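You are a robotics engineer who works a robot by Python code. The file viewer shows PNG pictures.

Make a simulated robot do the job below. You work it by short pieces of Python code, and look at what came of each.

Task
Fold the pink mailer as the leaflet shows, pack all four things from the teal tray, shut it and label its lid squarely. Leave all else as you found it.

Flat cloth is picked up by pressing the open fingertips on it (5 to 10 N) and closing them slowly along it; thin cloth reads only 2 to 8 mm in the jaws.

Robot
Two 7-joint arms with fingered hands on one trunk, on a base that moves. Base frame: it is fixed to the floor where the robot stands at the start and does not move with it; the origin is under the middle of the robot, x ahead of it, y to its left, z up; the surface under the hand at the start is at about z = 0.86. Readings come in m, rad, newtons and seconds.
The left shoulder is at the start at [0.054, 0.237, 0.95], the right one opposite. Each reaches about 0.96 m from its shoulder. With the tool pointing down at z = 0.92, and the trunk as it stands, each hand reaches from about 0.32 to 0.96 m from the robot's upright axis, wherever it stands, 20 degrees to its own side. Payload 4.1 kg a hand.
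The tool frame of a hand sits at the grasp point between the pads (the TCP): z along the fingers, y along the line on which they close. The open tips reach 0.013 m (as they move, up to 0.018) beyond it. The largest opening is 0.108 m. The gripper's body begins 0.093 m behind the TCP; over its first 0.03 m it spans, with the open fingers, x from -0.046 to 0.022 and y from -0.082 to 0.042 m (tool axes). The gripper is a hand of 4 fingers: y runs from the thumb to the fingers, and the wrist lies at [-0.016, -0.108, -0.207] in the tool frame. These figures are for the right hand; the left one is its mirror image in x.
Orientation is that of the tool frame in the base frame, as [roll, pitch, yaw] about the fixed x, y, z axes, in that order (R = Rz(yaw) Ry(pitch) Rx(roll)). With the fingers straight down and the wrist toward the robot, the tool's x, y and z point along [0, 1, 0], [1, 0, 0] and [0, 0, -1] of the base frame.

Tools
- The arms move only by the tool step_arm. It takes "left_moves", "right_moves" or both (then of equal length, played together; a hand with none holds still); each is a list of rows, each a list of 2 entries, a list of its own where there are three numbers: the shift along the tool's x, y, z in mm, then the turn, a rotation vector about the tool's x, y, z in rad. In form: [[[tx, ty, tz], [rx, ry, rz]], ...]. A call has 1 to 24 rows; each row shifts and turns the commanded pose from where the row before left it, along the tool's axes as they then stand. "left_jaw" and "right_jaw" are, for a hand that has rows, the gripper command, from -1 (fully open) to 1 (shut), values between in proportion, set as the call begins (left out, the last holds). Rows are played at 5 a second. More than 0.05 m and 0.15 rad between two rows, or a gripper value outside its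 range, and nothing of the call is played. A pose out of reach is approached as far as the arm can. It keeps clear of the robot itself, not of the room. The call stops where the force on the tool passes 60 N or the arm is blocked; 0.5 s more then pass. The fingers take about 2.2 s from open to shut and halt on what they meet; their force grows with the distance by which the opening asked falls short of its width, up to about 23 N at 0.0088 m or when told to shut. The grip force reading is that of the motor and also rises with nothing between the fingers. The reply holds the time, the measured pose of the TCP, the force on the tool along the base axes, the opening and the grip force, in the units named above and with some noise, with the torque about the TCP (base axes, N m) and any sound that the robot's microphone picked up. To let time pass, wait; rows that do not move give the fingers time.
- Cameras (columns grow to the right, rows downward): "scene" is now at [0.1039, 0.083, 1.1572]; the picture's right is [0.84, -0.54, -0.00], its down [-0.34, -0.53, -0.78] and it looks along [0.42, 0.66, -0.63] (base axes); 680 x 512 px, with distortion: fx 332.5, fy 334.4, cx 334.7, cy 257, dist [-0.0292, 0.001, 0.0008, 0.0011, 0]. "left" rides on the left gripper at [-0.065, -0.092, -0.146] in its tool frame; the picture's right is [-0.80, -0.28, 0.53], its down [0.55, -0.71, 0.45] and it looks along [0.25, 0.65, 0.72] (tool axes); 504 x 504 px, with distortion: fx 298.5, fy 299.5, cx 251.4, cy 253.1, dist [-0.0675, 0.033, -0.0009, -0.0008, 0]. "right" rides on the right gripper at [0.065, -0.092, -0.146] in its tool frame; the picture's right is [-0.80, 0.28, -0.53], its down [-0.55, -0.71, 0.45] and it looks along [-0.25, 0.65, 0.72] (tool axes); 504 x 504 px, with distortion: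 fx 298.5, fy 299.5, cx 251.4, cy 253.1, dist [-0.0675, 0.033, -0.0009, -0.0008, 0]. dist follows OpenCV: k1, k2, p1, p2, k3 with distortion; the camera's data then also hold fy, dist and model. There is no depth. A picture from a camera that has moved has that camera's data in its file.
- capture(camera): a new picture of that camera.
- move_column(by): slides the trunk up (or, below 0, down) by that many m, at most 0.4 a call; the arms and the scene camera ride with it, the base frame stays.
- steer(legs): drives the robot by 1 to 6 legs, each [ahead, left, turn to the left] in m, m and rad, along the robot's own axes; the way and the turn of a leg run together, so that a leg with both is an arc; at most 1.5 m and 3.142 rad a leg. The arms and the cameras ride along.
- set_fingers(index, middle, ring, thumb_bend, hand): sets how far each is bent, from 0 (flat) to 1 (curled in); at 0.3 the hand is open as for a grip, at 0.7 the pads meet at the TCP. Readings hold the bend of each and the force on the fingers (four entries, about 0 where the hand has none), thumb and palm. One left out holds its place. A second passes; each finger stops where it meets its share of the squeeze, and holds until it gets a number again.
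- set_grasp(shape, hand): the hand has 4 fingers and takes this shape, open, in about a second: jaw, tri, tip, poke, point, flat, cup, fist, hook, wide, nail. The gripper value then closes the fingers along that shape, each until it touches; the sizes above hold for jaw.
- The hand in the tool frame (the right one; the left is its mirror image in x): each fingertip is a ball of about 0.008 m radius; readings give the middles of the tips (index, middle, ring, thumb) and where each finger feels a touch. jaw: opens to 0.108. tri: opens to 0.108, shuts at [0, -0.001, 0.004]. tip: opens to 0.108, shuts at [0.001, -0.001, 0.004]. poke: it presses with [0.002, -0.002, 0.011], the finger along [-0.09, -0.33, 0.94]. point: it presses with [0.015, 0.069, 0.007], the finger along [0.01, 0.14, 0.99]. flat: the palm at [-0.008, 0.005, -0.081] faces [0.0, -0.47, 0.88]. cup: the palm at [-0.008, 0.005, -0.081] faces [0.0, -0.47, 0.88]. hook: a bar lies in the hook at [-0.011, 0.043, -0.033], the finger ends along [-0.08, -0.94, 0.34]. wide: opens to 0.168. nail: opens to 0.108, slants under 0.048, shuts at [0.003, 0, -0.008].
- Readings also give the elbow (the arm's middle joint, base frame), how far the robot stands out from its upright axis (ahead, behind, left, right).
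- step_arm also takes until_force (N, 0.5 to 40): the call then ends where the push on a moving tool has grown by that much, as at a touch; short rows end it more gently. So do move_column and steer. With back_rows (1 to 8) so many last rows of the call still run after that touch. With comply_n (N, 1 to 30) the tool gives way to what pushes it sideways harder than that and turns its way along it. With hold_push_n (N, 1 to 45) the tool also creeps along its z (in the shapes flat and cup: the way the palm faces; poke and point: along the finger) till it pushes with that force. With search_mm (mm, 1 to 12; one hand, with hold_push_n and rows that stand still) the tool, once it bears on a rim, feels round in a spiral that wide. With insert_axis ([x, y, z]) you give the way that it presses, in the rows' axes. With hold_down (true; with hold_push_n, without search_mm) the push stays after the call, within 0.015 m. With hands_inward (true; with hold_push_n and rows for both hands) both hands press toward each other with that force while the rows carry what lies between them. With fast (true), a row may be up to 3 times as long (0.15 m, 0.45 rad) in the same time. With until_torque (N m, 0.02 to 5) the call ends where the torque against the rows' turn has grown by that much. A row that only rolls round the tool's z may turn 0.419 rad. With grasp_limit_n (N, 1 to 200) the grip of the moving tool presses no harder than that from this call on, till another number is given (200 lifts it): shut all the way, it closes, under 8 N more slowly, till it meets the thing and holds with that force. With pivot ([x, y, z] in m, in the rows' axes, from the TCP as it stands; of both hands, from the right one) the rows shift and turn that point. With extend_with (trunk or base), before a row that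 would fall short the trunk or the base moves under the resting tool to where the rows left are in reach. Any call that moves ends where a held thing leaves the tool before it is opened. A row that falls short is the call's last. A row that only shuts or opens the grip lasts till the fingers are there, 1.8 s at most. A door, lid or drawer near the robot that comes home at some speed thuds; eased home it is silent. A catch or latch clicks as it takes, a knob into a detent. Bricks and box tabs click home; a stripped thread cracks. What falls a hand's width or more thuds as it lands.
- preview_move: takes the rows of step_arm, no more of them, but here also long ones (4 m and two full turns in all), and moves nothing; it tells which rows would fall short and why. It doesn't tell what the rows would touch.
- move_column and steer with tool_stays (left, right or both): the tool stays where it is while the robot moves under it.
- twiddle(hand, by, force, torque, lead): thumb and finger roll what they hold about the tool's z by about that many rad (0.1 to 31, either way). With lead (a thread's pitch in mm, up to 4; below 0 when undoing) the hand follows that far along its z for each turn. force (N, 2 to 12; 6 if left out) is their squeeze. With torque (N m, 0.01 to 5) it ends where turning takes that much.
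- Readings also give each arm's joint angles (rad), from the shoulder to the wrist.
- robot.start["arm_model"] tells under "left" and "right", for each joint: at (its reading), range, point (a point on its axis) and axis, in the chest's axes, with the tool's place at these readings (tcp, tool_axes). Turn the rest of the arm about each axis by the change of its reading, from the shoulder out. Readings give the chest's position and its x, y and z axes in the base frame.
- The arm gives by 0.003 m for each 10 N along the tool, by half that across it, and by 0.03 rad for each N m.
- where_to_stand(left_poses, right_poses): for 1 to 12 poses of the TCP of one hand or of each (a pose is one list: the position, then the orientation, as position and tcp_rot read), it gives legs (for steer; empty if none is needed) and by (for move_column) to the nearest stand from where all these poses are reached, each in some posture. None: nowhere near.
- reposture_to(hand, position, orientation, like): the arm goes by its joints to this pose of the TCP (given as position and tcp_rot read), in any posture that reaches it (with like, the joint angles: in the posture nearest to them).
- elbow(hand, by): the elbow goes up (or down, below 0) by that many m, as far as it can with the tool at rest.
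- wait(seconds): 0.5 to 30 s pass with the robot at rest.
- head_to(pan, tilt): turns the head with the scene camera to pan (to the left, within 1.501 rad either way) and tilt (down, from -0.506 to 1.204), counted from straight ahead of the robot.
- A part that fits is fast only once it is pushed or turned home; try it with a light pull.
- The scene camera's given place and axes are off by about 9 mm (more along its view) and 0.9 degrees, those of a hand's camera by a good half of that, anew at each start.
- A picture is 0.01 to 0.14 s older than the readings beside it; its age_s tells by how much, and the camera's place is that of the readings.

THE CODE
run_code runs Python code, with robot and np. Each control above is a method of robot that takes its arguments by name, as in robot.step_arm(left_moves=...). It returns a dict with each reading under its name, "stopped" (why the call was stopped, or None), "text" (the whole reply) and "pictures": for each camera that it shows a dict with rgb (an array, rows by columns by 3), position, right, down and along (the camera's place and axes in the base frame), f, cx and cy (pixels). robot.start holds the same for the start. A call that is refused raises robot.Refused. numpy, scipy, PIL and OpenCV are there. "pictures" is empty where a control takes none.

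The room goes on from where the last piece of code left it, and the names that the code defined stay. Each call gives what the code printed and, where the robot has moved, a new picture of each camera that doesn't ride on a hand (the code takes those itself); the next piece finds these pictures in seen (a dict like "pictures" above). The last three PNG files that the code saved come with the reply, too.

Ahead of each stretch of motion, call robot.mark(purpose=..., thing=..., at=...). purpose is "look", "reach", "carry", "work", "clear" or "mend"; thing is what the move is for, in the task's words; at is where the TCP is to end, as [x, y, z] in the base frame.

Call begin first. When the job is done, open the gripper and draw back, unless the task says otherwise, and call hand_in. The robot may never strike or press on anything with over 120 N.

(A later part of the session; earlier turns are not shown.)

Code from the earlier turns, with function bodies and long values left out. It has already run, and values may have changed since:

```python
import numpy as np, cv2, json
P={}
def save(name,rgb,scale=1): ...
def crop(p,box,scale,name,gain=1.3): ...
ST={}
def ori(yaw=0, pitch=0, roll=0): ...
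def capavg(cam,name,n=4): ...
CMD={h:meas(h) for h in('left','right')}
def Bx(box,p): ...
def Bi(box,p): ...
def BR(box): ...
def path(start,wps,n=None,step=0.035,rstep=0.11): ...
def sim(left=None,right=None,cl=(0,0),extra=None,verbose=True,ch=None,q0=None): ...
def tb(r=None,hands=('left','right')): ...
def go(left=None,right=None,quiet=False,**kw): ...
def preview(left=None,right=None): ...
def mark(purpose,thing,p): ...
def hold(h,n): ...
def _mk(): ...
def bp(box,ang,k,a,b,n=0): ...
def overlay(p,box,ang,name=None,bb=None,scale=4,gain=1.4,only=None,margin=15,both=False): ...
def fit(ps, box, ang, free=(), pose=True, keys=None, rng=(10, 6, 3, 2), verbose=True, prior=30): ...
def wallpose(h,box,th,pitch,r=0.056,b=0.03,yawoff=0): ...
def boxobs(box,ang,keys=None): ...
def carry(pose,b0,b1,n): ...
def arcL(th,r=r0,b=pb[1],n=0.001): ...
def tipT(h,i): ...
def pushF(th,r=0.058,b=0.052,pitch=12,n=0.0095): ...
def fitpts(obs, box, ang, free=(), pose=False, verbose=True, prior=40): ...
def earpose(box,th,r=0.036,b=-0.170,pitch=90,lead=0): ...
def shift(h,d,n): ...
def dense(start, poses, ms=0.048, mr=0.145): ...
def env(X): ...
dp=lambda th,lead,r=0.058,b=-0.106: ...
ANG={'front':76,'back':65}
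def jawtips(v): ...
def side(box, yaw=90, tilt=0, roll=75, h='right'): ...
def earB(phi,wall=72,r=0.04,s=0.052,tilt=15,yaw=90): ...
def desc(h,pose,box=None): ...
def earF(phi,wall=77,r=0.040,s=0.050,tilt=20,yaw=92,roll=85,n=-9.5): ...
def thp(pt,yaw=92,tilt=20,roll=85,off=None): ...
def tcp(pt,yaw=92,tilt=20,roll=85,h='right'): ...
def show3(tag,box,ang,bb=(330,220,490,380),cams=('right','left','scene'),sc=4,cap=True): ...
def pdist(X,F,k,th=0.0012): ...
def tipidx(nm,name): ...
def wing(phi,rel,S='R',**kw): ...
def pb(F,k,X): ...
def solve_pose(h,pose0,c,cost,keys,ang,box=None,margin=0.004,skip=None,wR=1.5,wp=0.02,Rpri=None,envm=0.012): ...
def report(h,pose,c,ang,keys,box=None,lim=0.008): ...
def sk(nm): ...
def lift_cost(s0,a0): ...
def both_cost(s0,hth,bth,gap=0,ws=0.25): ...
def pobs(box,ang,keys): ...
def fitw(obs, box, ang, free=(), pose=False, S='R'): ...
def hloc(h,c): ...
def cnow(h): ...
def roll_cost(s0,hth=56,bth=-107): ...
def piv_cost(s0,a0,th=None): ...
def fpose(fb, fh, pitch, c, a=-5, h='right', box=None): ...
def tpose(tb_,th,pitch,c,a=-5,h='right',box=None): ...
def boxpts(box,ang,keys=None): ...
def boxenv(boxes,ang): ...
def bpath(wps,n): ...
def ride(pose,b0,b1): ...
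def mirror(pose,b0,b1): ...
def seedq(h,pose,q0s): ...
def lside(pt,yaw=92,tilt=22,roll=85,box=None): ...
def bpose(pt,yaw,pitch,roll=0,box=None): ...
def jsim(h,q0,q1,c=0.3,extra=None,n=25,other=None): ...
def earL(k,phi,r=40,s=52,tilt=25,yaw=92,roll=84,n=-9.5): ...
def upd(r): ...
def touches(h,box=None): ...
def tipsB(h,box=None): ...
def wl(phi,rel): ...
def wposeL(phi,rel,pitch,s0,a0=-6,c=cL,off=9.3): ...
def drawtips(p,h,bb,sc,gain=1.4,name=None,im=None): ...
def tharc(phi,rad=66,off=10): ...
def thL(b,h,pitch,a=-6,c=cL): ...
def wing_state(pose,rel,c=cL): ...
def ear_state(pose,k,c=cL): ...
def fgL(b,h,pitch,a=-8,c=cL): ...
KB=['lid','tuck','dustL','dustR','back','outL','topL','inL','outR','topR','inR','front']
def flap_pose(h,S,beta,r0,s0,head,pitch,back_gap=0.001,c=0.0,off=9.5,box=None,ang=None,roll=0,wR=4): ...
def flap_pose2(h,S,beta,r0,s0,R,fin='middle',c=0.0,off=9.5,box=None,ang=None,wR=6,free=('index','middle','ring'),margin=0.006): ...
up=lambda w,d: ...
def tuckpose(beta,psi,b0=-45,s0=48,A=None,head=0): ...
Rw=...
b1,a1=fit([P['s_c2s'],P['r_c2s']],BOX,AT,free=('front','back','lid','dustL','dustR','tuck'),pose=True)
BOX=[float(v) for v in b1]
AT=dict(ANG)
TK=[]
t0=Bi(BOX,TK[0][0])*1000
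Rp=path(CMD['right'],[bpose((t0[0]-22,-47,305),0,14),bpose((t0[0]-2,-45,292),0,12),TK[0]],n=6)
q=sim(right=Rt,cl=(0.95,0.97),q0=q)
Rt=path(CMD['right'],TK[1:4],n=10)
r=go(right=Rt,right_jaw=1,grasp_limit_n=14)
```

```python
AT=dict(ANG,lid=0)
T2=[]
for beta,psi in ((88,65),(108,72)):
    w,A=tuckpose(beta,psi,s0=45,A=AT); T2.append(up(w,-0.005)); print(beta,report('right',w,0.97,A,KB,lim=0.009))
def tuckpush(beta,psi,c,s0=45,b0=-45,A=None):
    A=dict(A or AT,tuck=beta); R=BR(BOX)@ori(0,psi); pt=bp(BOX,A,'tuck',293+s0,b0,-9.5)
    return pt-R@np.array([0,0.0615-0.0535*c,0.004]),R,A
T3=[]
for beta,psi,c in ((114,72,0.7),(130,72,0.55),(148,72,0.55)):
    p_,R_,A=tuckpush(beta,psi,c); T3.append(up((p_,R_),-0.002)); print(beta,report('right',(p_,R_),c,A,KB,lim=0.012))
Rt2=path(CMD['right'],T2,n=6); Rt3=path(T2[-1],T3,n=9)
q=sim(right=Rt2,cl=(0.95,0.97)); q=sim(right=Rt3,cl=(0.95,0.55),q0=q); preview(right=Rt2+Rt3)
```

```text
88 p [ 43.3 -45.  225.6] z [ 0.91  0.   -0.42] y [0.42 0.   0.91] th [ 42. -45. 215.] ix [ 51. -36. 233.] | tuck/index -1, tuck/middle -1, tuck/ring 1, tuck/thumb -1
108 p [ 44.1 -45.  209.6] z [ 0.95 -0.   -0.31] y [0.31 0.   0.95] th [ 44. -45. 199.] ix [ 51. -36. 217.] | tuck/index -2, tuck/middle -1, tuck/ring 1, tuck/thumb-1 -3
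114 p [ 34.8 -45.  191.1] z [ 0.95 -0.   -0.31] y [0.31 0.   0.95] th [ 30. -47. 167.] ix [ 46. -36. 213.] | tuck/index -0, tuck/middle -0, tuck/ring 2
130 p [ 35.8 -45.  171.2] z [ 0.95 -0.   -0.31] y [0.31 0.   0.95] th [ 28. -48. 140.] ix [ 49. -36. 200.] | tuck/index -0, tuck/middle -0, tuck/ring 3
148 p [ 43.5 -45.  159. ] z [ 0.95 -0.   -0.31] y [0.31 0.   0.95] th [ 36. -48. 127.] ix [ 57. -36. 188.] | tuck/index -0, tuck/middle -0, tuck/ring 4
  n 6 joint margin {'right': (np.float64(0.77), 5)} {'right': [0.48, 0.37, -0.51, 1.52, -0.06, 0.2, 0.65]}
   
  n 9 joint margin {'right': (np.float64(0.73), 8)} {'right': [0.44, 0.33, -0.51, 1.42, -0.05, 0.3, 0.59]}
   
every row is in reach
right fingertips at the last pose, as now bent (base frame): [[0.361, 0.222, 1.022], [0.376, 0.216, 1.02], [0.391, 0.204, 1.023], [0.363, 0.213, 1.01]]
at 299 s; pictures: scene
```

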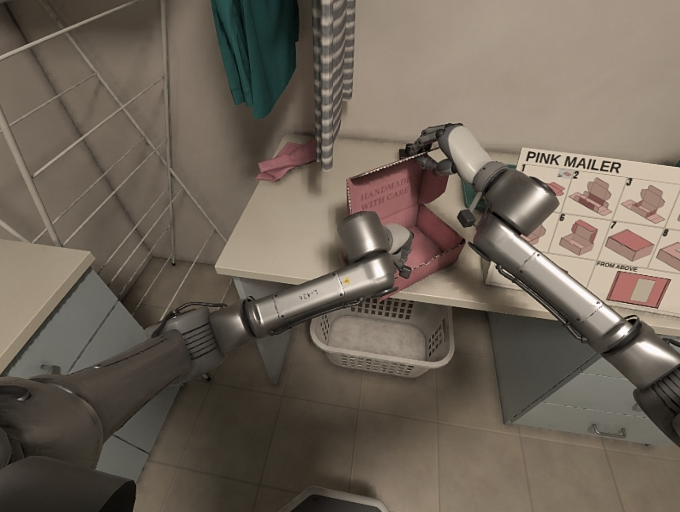

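```python
r=go(right=Rt2,right_jaw=1)
print(np.round(tipsB('right',BOX),0),touches('right',BOX))
if not r['stopped']:
    r=go(right=Rt3,right_jaw=0.1)
    print(np.round(tipsB('right',BOX),0),touches('right',BOX)); tb(None,('left',))
show3('c2v',BOX,dict(AT,tuck=145),bb=(300,90,520,330),sc=3,cams=('left','right','scene'))
```

```text
t 300.7 stopped None ["right joints allow a turn about the tool's z of: [0.698, -4.538]"]
   right [146.6  59.7 210. ] err [-0.1 -1.1  5.4] [ 0.2 -0.8 -0. ] F [ 0.1 -0.  14.8] M [ 0.35 -0.38 -0.03] gap 0.0022 ff [12.4, 14.9, 1.5, 0.1, 14.4, 0.0] q [0.48, 0.38, -0.5, 1.53, -0.05, 0.2, 0.64]
[[ 50. -37. 217.]
 [ 52. -55. 217.]
 [ 47. -73. 218.]
 [ 42. -45. 202.]] [[51.4, -36.3, 213.1], [57.2, -50.8, 213.7], [47.6, -74.0, 211.7], [33.2, -44.8, 207.1]]
t 303.0 stopped None ["right joints allow a turn about the tool's z of: [0.698, -4.712]"]
   right [147.   59.2 156.4] err [ 0.8 -1.2 -0.6] [-0.4  0.1 -0.1] F [-0.7 -0.8  3.9] M [ 0.04 -0.11 -0.03] gap 0.05 ff [0.0, 3.4, 0.0, 0.0, 0.0, 0.1] q [0.44, 0.34, -0.51, 1.44, -0.04, 0.3, 0.58]
[[ 57. -38. 184.]
 [ 57. -57. 186.]
 [ 54. -75. 187.]
 [ 36. -49. 125.]] [None, [64.9, -57.4, 182.8], None, None]
   left [49.9 75.1 15.3] err [-2.7 -0.8  5.8] [ 0.3  0.2 -0.2] F [-0.6  0.4 23.1] M [ 0.07  0.28 -0.05] gap 0.0057 ff [0.0, 0.0, 0.0, 0.0, 23.5, 0.1] q [0.66, 0.27, -0.9, 1.69, 0.22, -1.2, 0.7]
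at 303 s; pictures: scene, l.png, r.png, s.png
```

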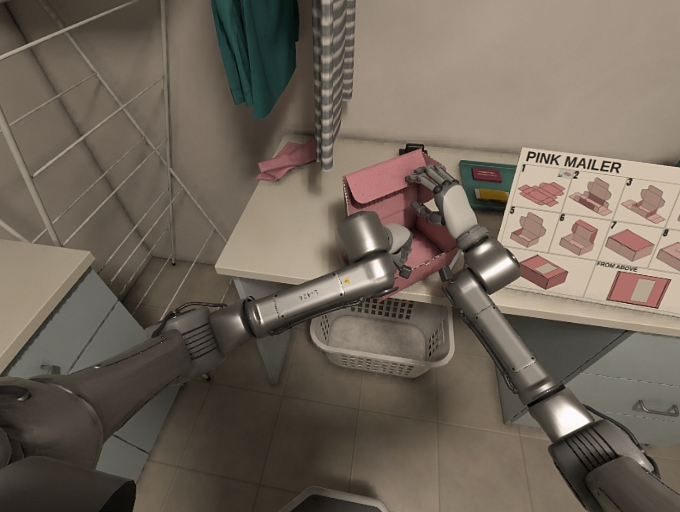

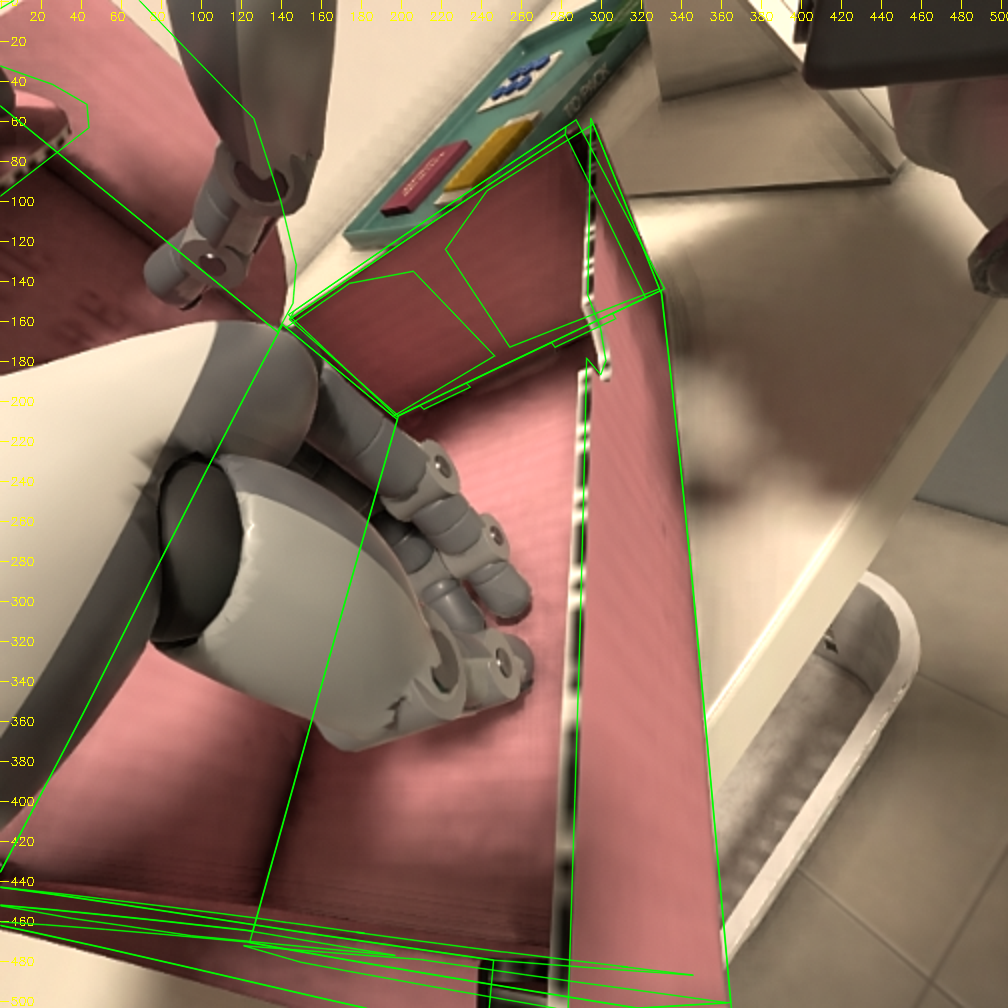

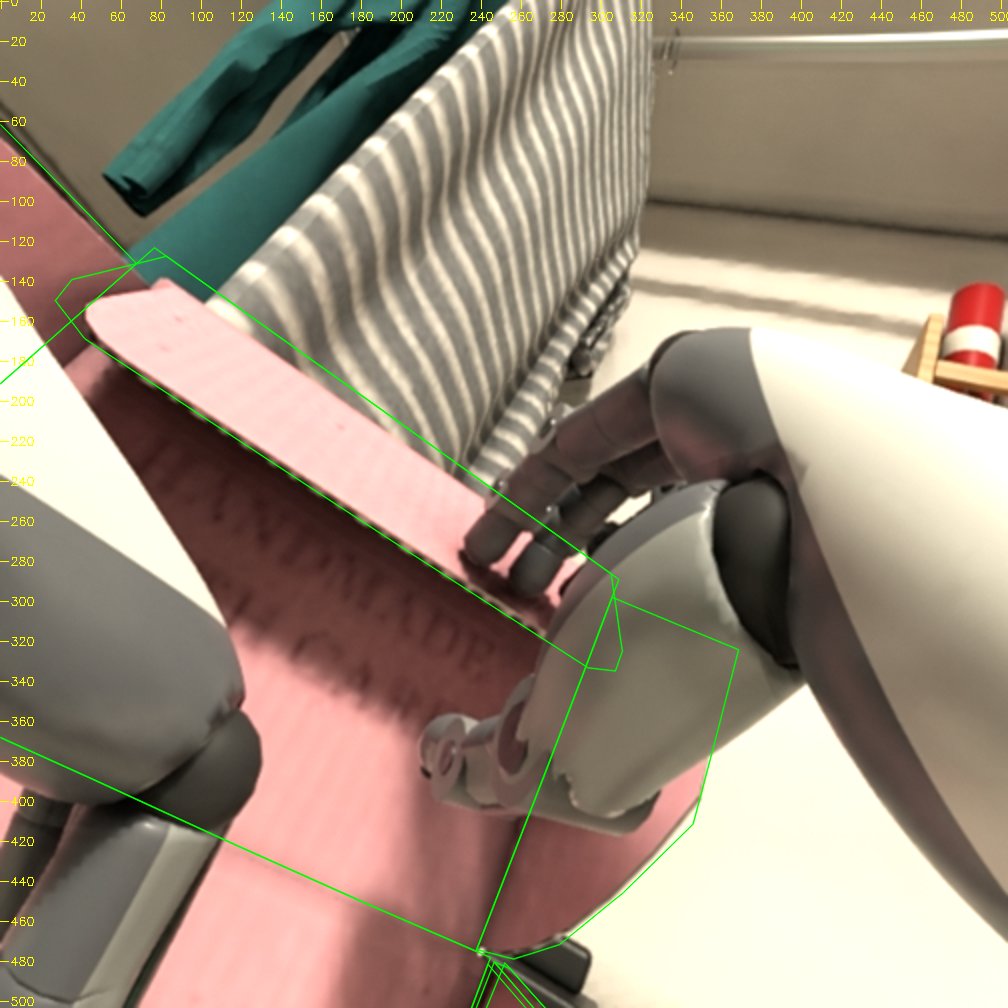

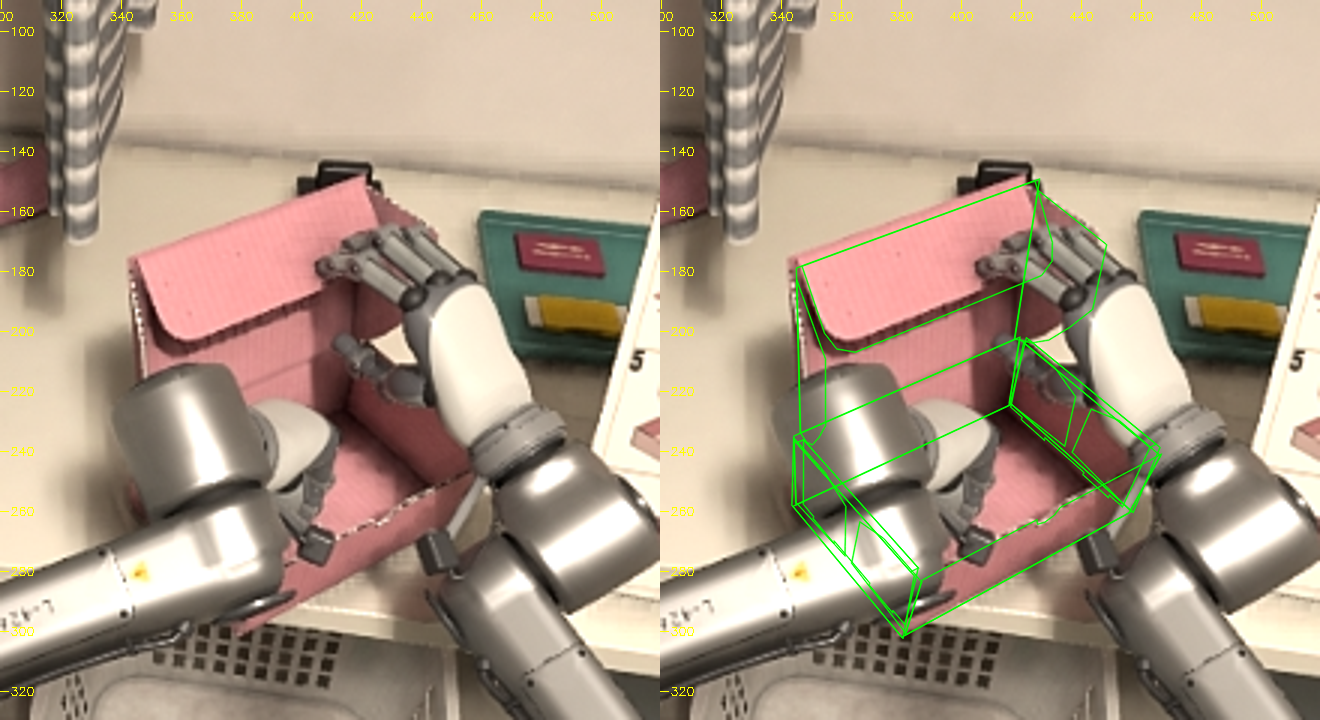

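```python
AT=dict(ANG,lid=-2,tuck=73); ANG.update(AT)
cP=0.85; L_,rad_,nm_=hloc('right',cP); ixo=L_[tipidx(nm_,'index')]
def ixpose(pt,head,pitch,roll=0):
    R=BR(BOX)@ori(head,pitch,roll); return Bx(BOX,np.array(pt)/1000)-R@ixo,R
RP=ixpose((-36,-111,86),-8,-6)
print(report('right',RP,cP,AT,KB,lim=0.02))
Rw=[bpose((5,-48,172),0,66),bpose((-35,-65,172),-2,48),bpose((-55,-100,135),-6,16),ixpose((-38,-111,104),-8,-4),ixpose((-36,-111,95),-8,-6)]
Rp=path(CMD['right'],Rw,n=13)
q=sim(right=Rp,cl=(0.95,0.7),extra=pobs(BOX,AT,KB))
BF=[0.097,0.042,2.0]
for pitch in (5,15,25):
    LP=bpose((-36,113.5,46),-90,pitch); print(report('left',LP,0.9,AT,['dustL','front','tuck','topL'],lim=0.02))
    qq=seedq('left',LP,[ST['left_joint angles']])[0]
    bs=bpath([BOX,[0.094,0.058,22],BF],12)
    q2=sim(left=[ride(LP,BOX,b) for b in bs],right=[(np.array([-0.02,-0.15,0.33]),ori(10,0))],cl=(0.9,0.3),q0={'left':qq})
boxenv(bs,AT)
```

```text
p [ -52.5 -117.8   91.6] z [-0.1   0.01 -0.99] y [ 0.98 -0.14 -0.1 ] th [ -70. -116.   91.] ix [ -36. -111.   86.] | outR/index 2, outR/middle 7, outR/thumb 4, topR/index 0, topR/middle 7, topR/thumb 4, inR/index 0, inR/middle 13, inR/thumb 6, front/thumb 10
  n 13 joint margin {'right': (np.float64(0.62), 6)} {'right': [1.35, 0.94, -1.56, 1.66, 1.24, -0.74, 0.59]}
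   r:tuck 27@0 ring | r:dustR 22@12 middle | r:outR 9@12 index | r:topR 8@12 index | r:inR 9@12 index | r:front 16@12 thumb
p [-36.  113.5  46. ] z [ 0.   -0.09 -1.  ] y [ 0.   -1.    0.09] th [-35. 127.  42.] ix [-45. 100.  43.] | dustL/palm-4 14, topL/index-3 14, topL/middle-4 16, topL/ring-3 16, topL/thumb-4 14
  n 12 joint margin {'left': (np.float64(0.53), 0), 'right': (np.float64(0.22), 11)} {'left': [0.98, 0.61, -0.95, 1.51, 1.58, -1.05, -0.69], 'right': [1.07, 1.35, -0.72, 2.3, 1.23, -1.42, 1.02]}
   l:table 33@5 thumb | l:shirt 28@11 wrist
p [-36.  113.5  46. ] z [ 0.   -0.26 -0.97] y [ 0.   -0.97  0.26] th [-35. 126.  40.] ix [-45. 100.  46.] | dustL/palm-1 13, topL/index-3 9, topL/middle-4 11, topL/ring-3 12, topL/thumb-4 19
  n 12 joint margin {'left': (np.float64(0.5), 0), 'right': (np.float64(0.22), 11)} {'left': [0.96, 0.66, -0.97, 1.48, 1.8, -0.91, -0.87], 'right': [1.07, 1.35, -0.72, 2.3, 1.23, -1.42, 1.02]}
   l:table 31@5 thumb | l:shirt 30@11 wrist
p [-36.  113.5  46. ] z [ 0.   -0.42 -0.91] y [ 0.   -0.91  0.42] th [-35. 125.  37.] ix [-45. 100.  48.] | dustL/palm 13, topL/index-3 4, topL/middle-4 6, topL/ring-4 6
  n 12 joint margin {'left': (np.float64(0.5), 0), 'right': (np.float64(0.22), 11)} {'left': [0.96, 0.69, -0.99, 1.42, 2.09, -0.83, -1.13], 'right': [1.07, 1.35, -0.72, 2.3, 1.23, -1.42, 1.02]}
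   l:table 28@3 thumb | l:shirt 38@11 wrist
  box: shirt 40@3 | leaflet 56@6
at 303 s; pictures: none, as the robot has not moved
```

```python
mark('reach','top of the right side wall of the pink mailer',RP[0])
r=go(right=Rp,right_jaw=0.7)
print(np.round(tipsB('right',BOX),0))
show3('c2w',BOX,AT,bb=(300,90,520,330),sc=3,cams=('right','scene'))
capavg('left','l_c2w'); crop(P['l_c2w'],(130,30,340,230),5,'l',gain=1.8);
```

```text
t 306.4 stopped None ["right joints allow a turn about the tool's z of: [2.618, -1.396]"]
   right [125.3 -57.8  99.5] err [ 3.2 -0.2 -1.1] [-0.3  0.6  0.1] F [ 0.4 -0.5  0. ] M [-0.02 -0.01  0.01] gap 0.0179 ff [0.0, 0.0, 0.0, 0.1, 0.1, 0.1] q [1.39, 0.94, -1.6, 1.66, 1.26, -0.72, 0.59]
[[ -34. -113.   94.]
 [ -36. -132.   93.]
 [ -39. -150.   98.]
 [ -66. -118.   98.]]
at 306 s; pictures: scene, r.png, s.png, l.png
```

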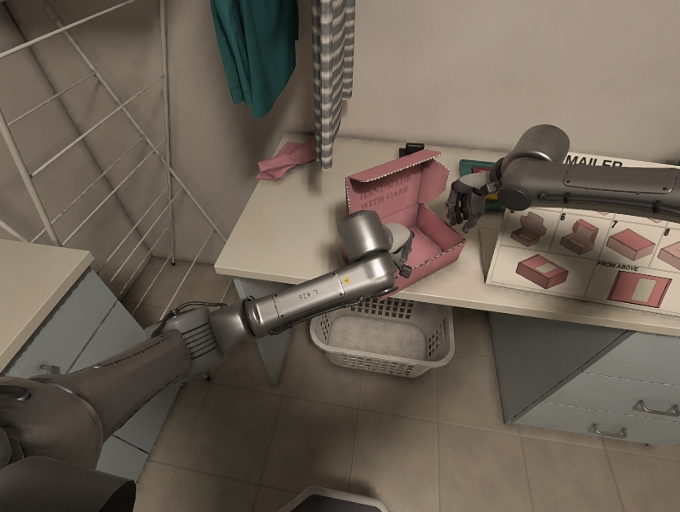

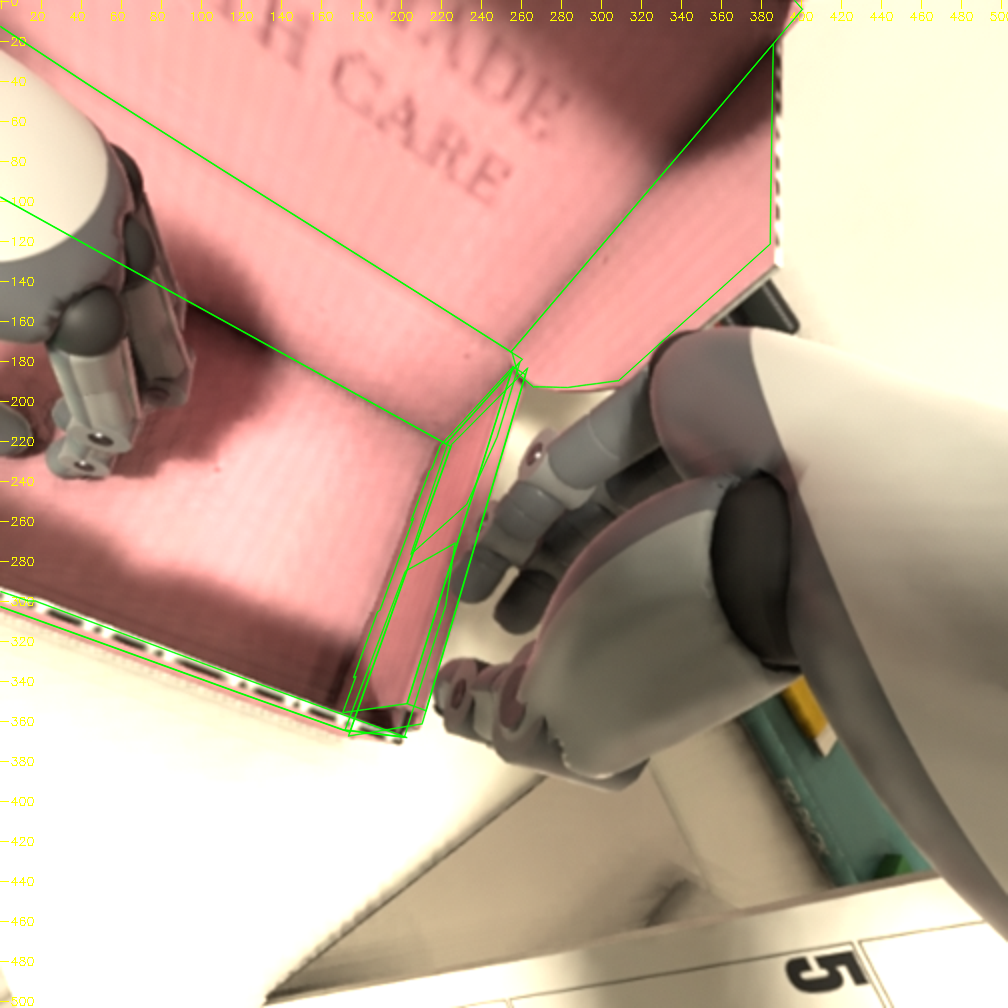

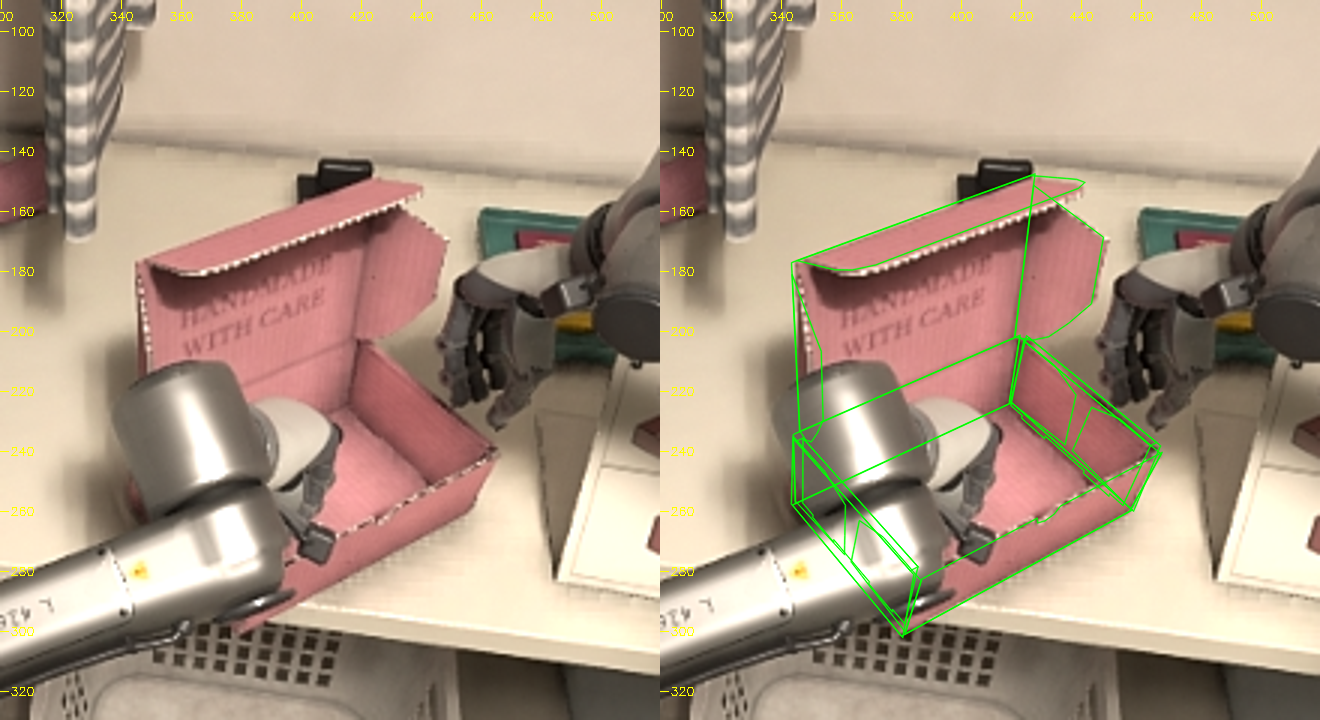

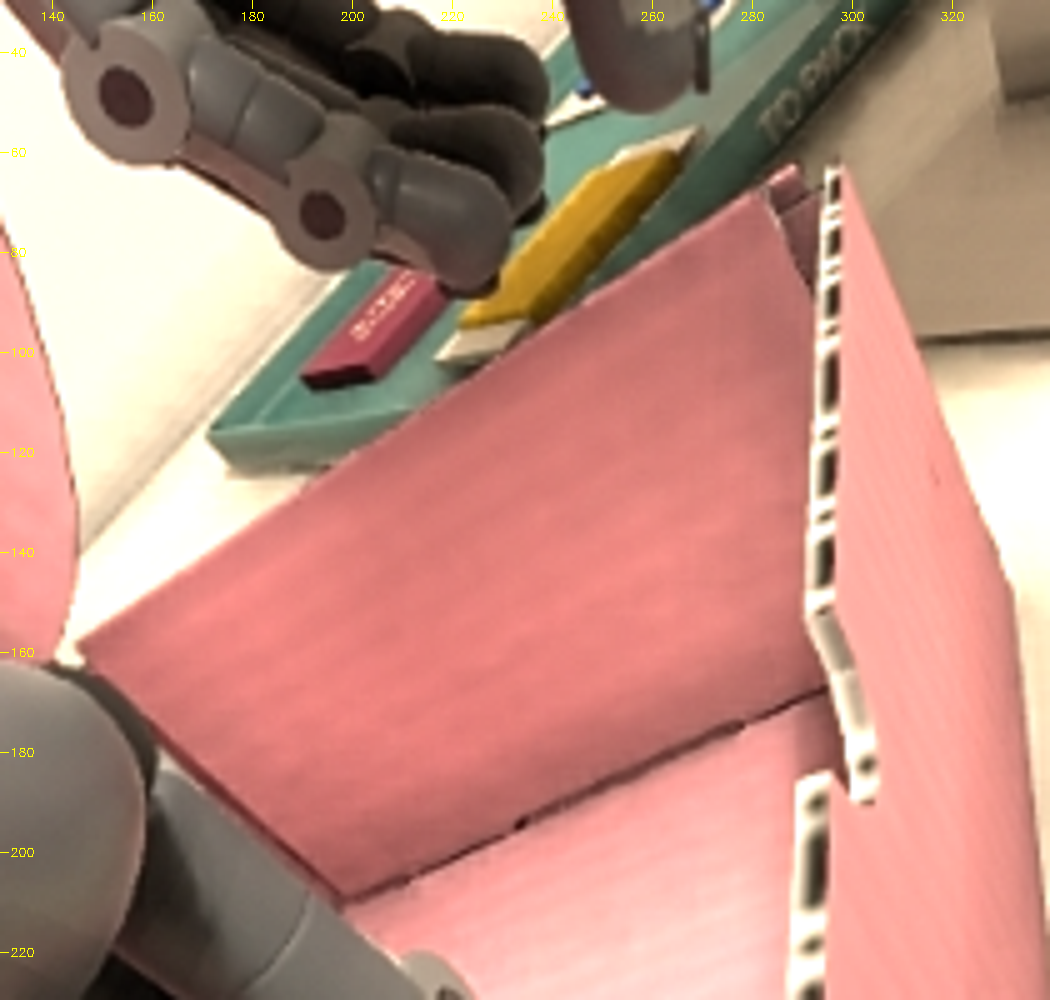

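```python
mark('work','top of the right side wall of the pink mailer',RP[0])
pr=ixpose((-36,-108.8,72),-8,-6); p1=ixpose((-36,-108.8,89),-8,-6)
r=go(right=[p1]+path(p1,[pr],n=7),until_force=22)
print([l for l in r['text'].split('\n') if 'heard' in l])
print(np.round(tipsB('right',BOX),1),touches('right',BOX)); tb(None,('left',))
capavg('left','l_c2x'); crop(P['l_c2x'],(130,30,340,230),5,'l',gain=1.8);
```

```text
t 308.5 stopped None ["right joints allow a turn about the tool's z of: [2.618, -1.396]", 'heard: click, click']
   right [124.2 -52.4  88. ] err [ 3.5  3.6 10.4] [ 0.2 -0.2  0.2] F [ 1.3  1.8 21.5] M [ 0.29 -0.12  0.  ] gap 0.0168 ff [20.9, 0.1, 0.0, 0.0, 0.0, 0.1] q [1.36, 0.93, -1.59, 1.65, 1.22, -0.7, 0.61]
['heard: click, click']
[[ -34.7 -108.7   83.5]
 [ -32.8 -126.9   82.2]
 [ -36.1 -144.7   86.3]
 [ -63.  -113.    86.5]] [[-35.8, -109.7, 74.4], None, None, None]
   left [51.1 76.8 16.2] err [-1.6  0.9  6.7] [ 0.1  0.2 -0.3] F [ 0.4  0.4 21.5] M [0.   0.25 0.  ] gap 0.0065 ff [0.0, 0.0, 0.0, 0.1, 22.1, 0.1] q [0.66, 0.27, -0.9, 1.69, 0.22, -1.2, 0.7]
at 309 s; pictures: scene, l.png
```

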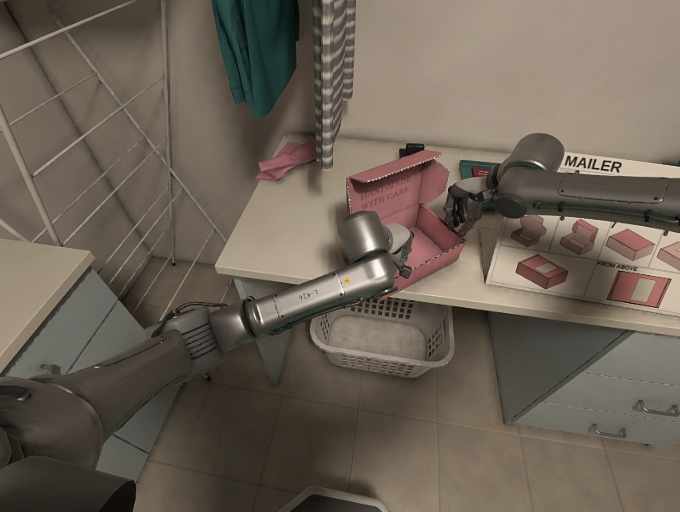

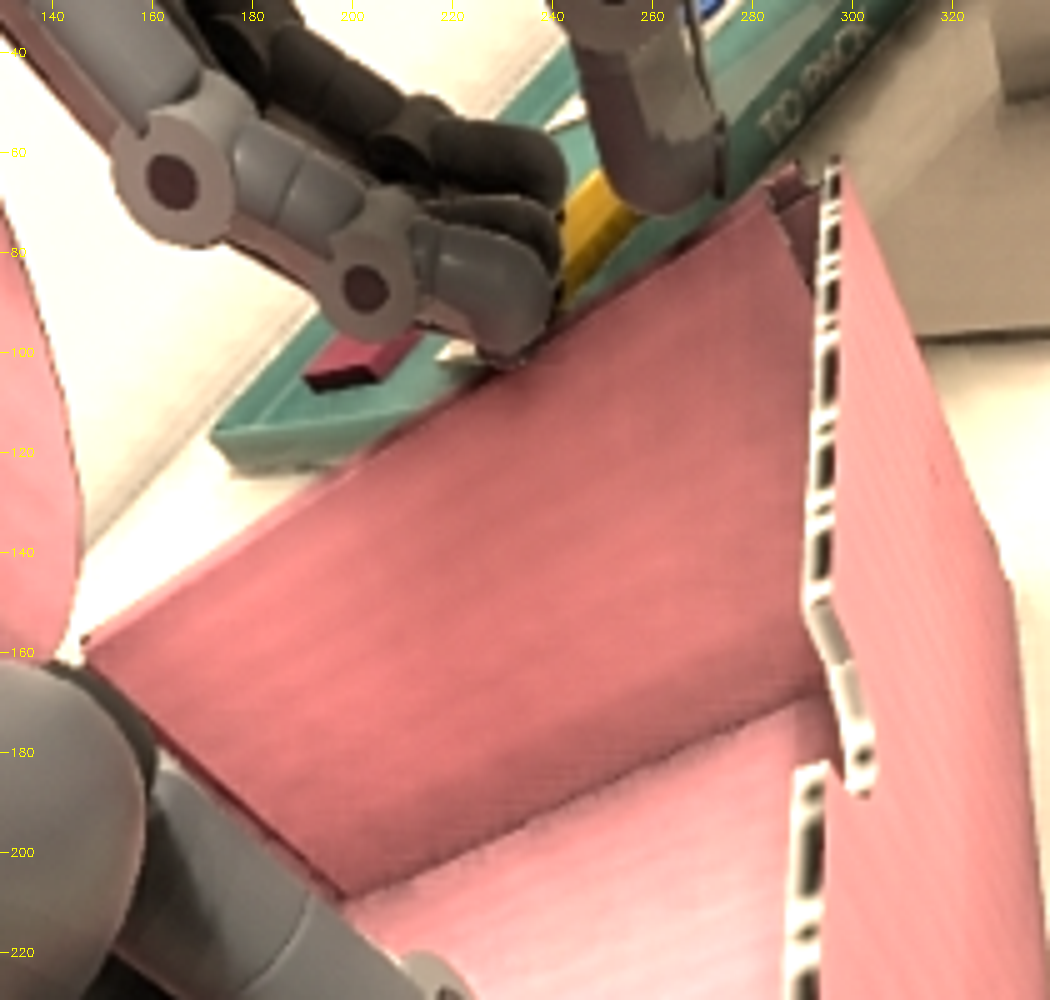

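```python
def gam(p,bb,sc,g=0.55,gain=1.5):
    q=dict(p); q['rgb']=255*np.clip(np.asarray(p['rgb'],float)*gain/255,0,1)**g; return crop(q,bb,sc,None,gain=1)
save('a',np.vstack([np.hstack([gam(P[k],(80,100,210,210),6) for k in ks]) for ks in (('r_c2h','r_c2i'),('r_c2k','r_c2n'))]))
```

```text
at 309 s; pictures: a.png
```

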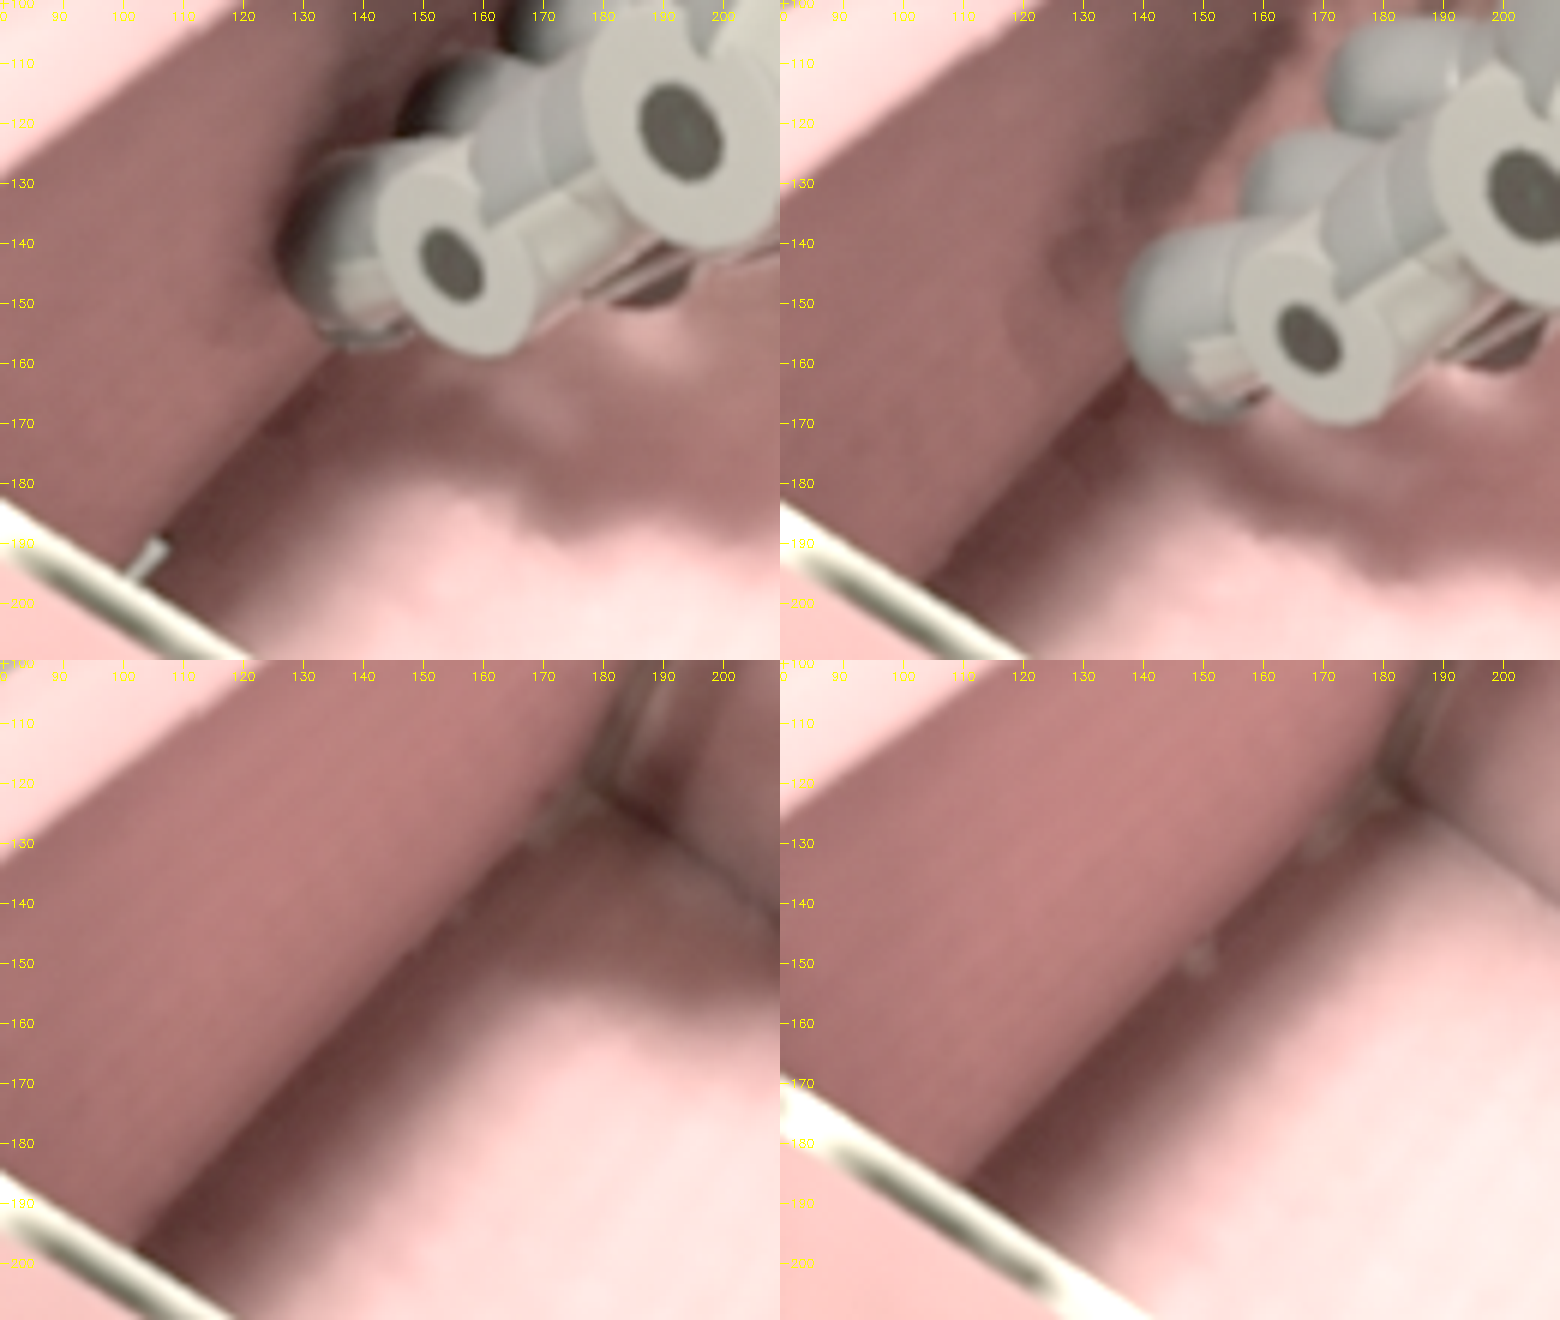

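```python
LP=bpose((-37,113.5,47),-90,12)
Lw=[bpose((-22,36,70),-72,8),bpose((-34,80,104),-83,10),bpose((-37,115,100),-90,12),bpose((-37,115,72),-90,12),LP]
Lp=path(CMD['left'],Lw,n=12)
RW0=(np.array([0.035,-0.15,0.215]),ori(0,0))
Rp=path(CMD['right'],[up(ixpose((-40,-110,86),-8,-6),0.03),(np.array([0.085,-0.085,0.17]),ori(20,-3)),RW0],n=12)
ex=pobs(BOX,AT,KB)
q=sim(left=Lp,right=Rp,cl=(0.62,0.3),extra=ex)
BF=[0.097,0.042,1.0]; bs=bpath([BOX,[0.094,0.056,22],BF],14)
Lc=[ride(LP,BOX,b) for b in bs]
q=sim(left=Lc,right=[RW0],cl=(0.9,0.3),q0=q); boxenv(bs,AT)
print(min(min(v.min() for v in pobs(b,AT,KB)(RW0[0]+hloc('right',0.3)[0]@RW0[1].T).values()) for b in bs))
preview(left=Lp+Lc,right=Rp)
```

```text
n 12 joint margin {'left': (np.float64(0.41), 8), 'right': (np.float64(0.34), 11)} {'left': [0.58, 0.55, -0.88, 2.03, 0.53, -1.05, 0.4], 'right': [1.36, 1.33, -1.46, 2.17, 0.92, -1.09, 1.37]}
   l:table 7@0 thumb | l:dustL 14@11 palm | l:outL 10@6 thumb | l:topL 10@6 thumb | l:inL 11@6 thumb | l:front 23@11 index | r:leaflet 21@7 ring | r:dustR 17@1 middle | r:outR -3@0 index | r:topR -4@0 index | r:inR -3@0 index | r:front 15@0 thumb
  n 14 joint margin {'left': (np.float64(0.5), 0), 'right': (np.float64(0.34), 0)} {'left': [0.95, 0.63, -0.9, 1.48, 1.7, -1.0, -0.82], 'right': [1.33, 1.33, -1.42, 2.17, 0.92, -1.11, 1.36]}
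   l:table 32@3 thumb | l:shirt 26@13 wrist
  box: shirt 41@4 | leaflet 54@7
0.0802795143947849
every row is in reach
left fingertips at the last pose, as now bent (base frame): [[0.241, 0.254, 0.903], [0.257, 0.262, 0.903], [0.273, 0.268, 0.907], [0.239, 0.275, 0.9]]
right fingertips at the last pose, as now bent (base frame): [[0.35, -0.011, 1.073], [0.36, -0.026, 1.072], [0.367, -0.043, 1.076], [0.327, -0.029, 1.073]]
at 309 s; pictures: scene
```

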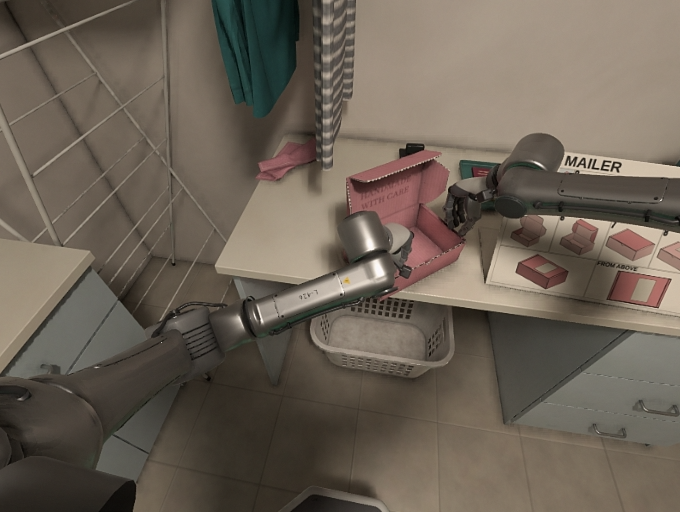

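```python
l1=up(CMD['left'],0.013)
Lp=[l1]+path(l1,Lw,n=11)
Rp=[CMD['right']]*2+path(CMD['right'],[up(ixpose((-42,-110,86),-8,-6),0.03),(np.array([0.06,-0.075,0.17]),ori(18,-2)),RW0],n=10)
q=sim(left=Lp,right=Rp,cl=(0.62,0.85),extra=ex)
mark('reach','left side wall of the pink mailer',LP[0])
r=go(left=Lp,right=Rp,left_jaw=0.24)
show3('c2y',BOX,AT,bb=(300,110,520,330),sc=3,cams=('left','right','scene'))
print(np.round(tipsB('left',BOX),0))
```

```text
n 12 joint margin {'left': (np.float64(0.41), 8), 'right': (np.float64(0.34), 11)} {'left': [0.58, 0.55, -0.88, 2.03, 0.53, -1.05, 0.4], 'right': [1.35, 1.33, -1.45, 2.17, 0.92, -1.1, 1.37]}
   l:table 7@0 thumb | l:dustL 14@11 palm | l:outL 11@6 thumb | l:topL 10@6 thumb | l:inL 10@6 thumb | l:front 23@11 index | r:leaflet 38@0 palm | r:dustR 26@2 middle | r:outR -8@0 thumb | r:topR -10@0 thumb | r:inR -8@0 index | r:front 1@0 thumb
t 311.4 stopped None ["left joints allow a turn about the tool's z of: [4.014, -1.571]", "right joints allow a turn about the tool's z of: [1.92, -3.84]"]
   left [-19.5 128.6  42.8] err [-0.6  2.3 -4.2] [0.6 0.7 0. ] F [0.4 0.2 0. ] M [-0.01  0.    0.01] gap 0.0409 ff [0.1, 0.0, 0.0, 0.1, 0.0, 0.0] q [0.55, 0.53, -0.85, 2.04, 0.52, -1.08, 0.37]
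   right [  40.3 -149.8  215.1] err [5.3 0.2 0.1] [-0.3  0.5 -0. ] F [ 0.4 -0.1  0.4] M [ 0.03 -0.03 -0.01] gap 0.0177 ff [0.0, 0.1, 0.1, 0.0, 0.0, 0.0] q [1.38, 1.33, -1.48, 2.17, 0.92, -1.09, 1.37]
[[-44.  87.  44.]
 [-26.  87.  44.]
 [ -8.  88.  48.]
 [-34. 144.  34.]]
at 311 s; pictures: scene, l.png, r.png, s.png
```

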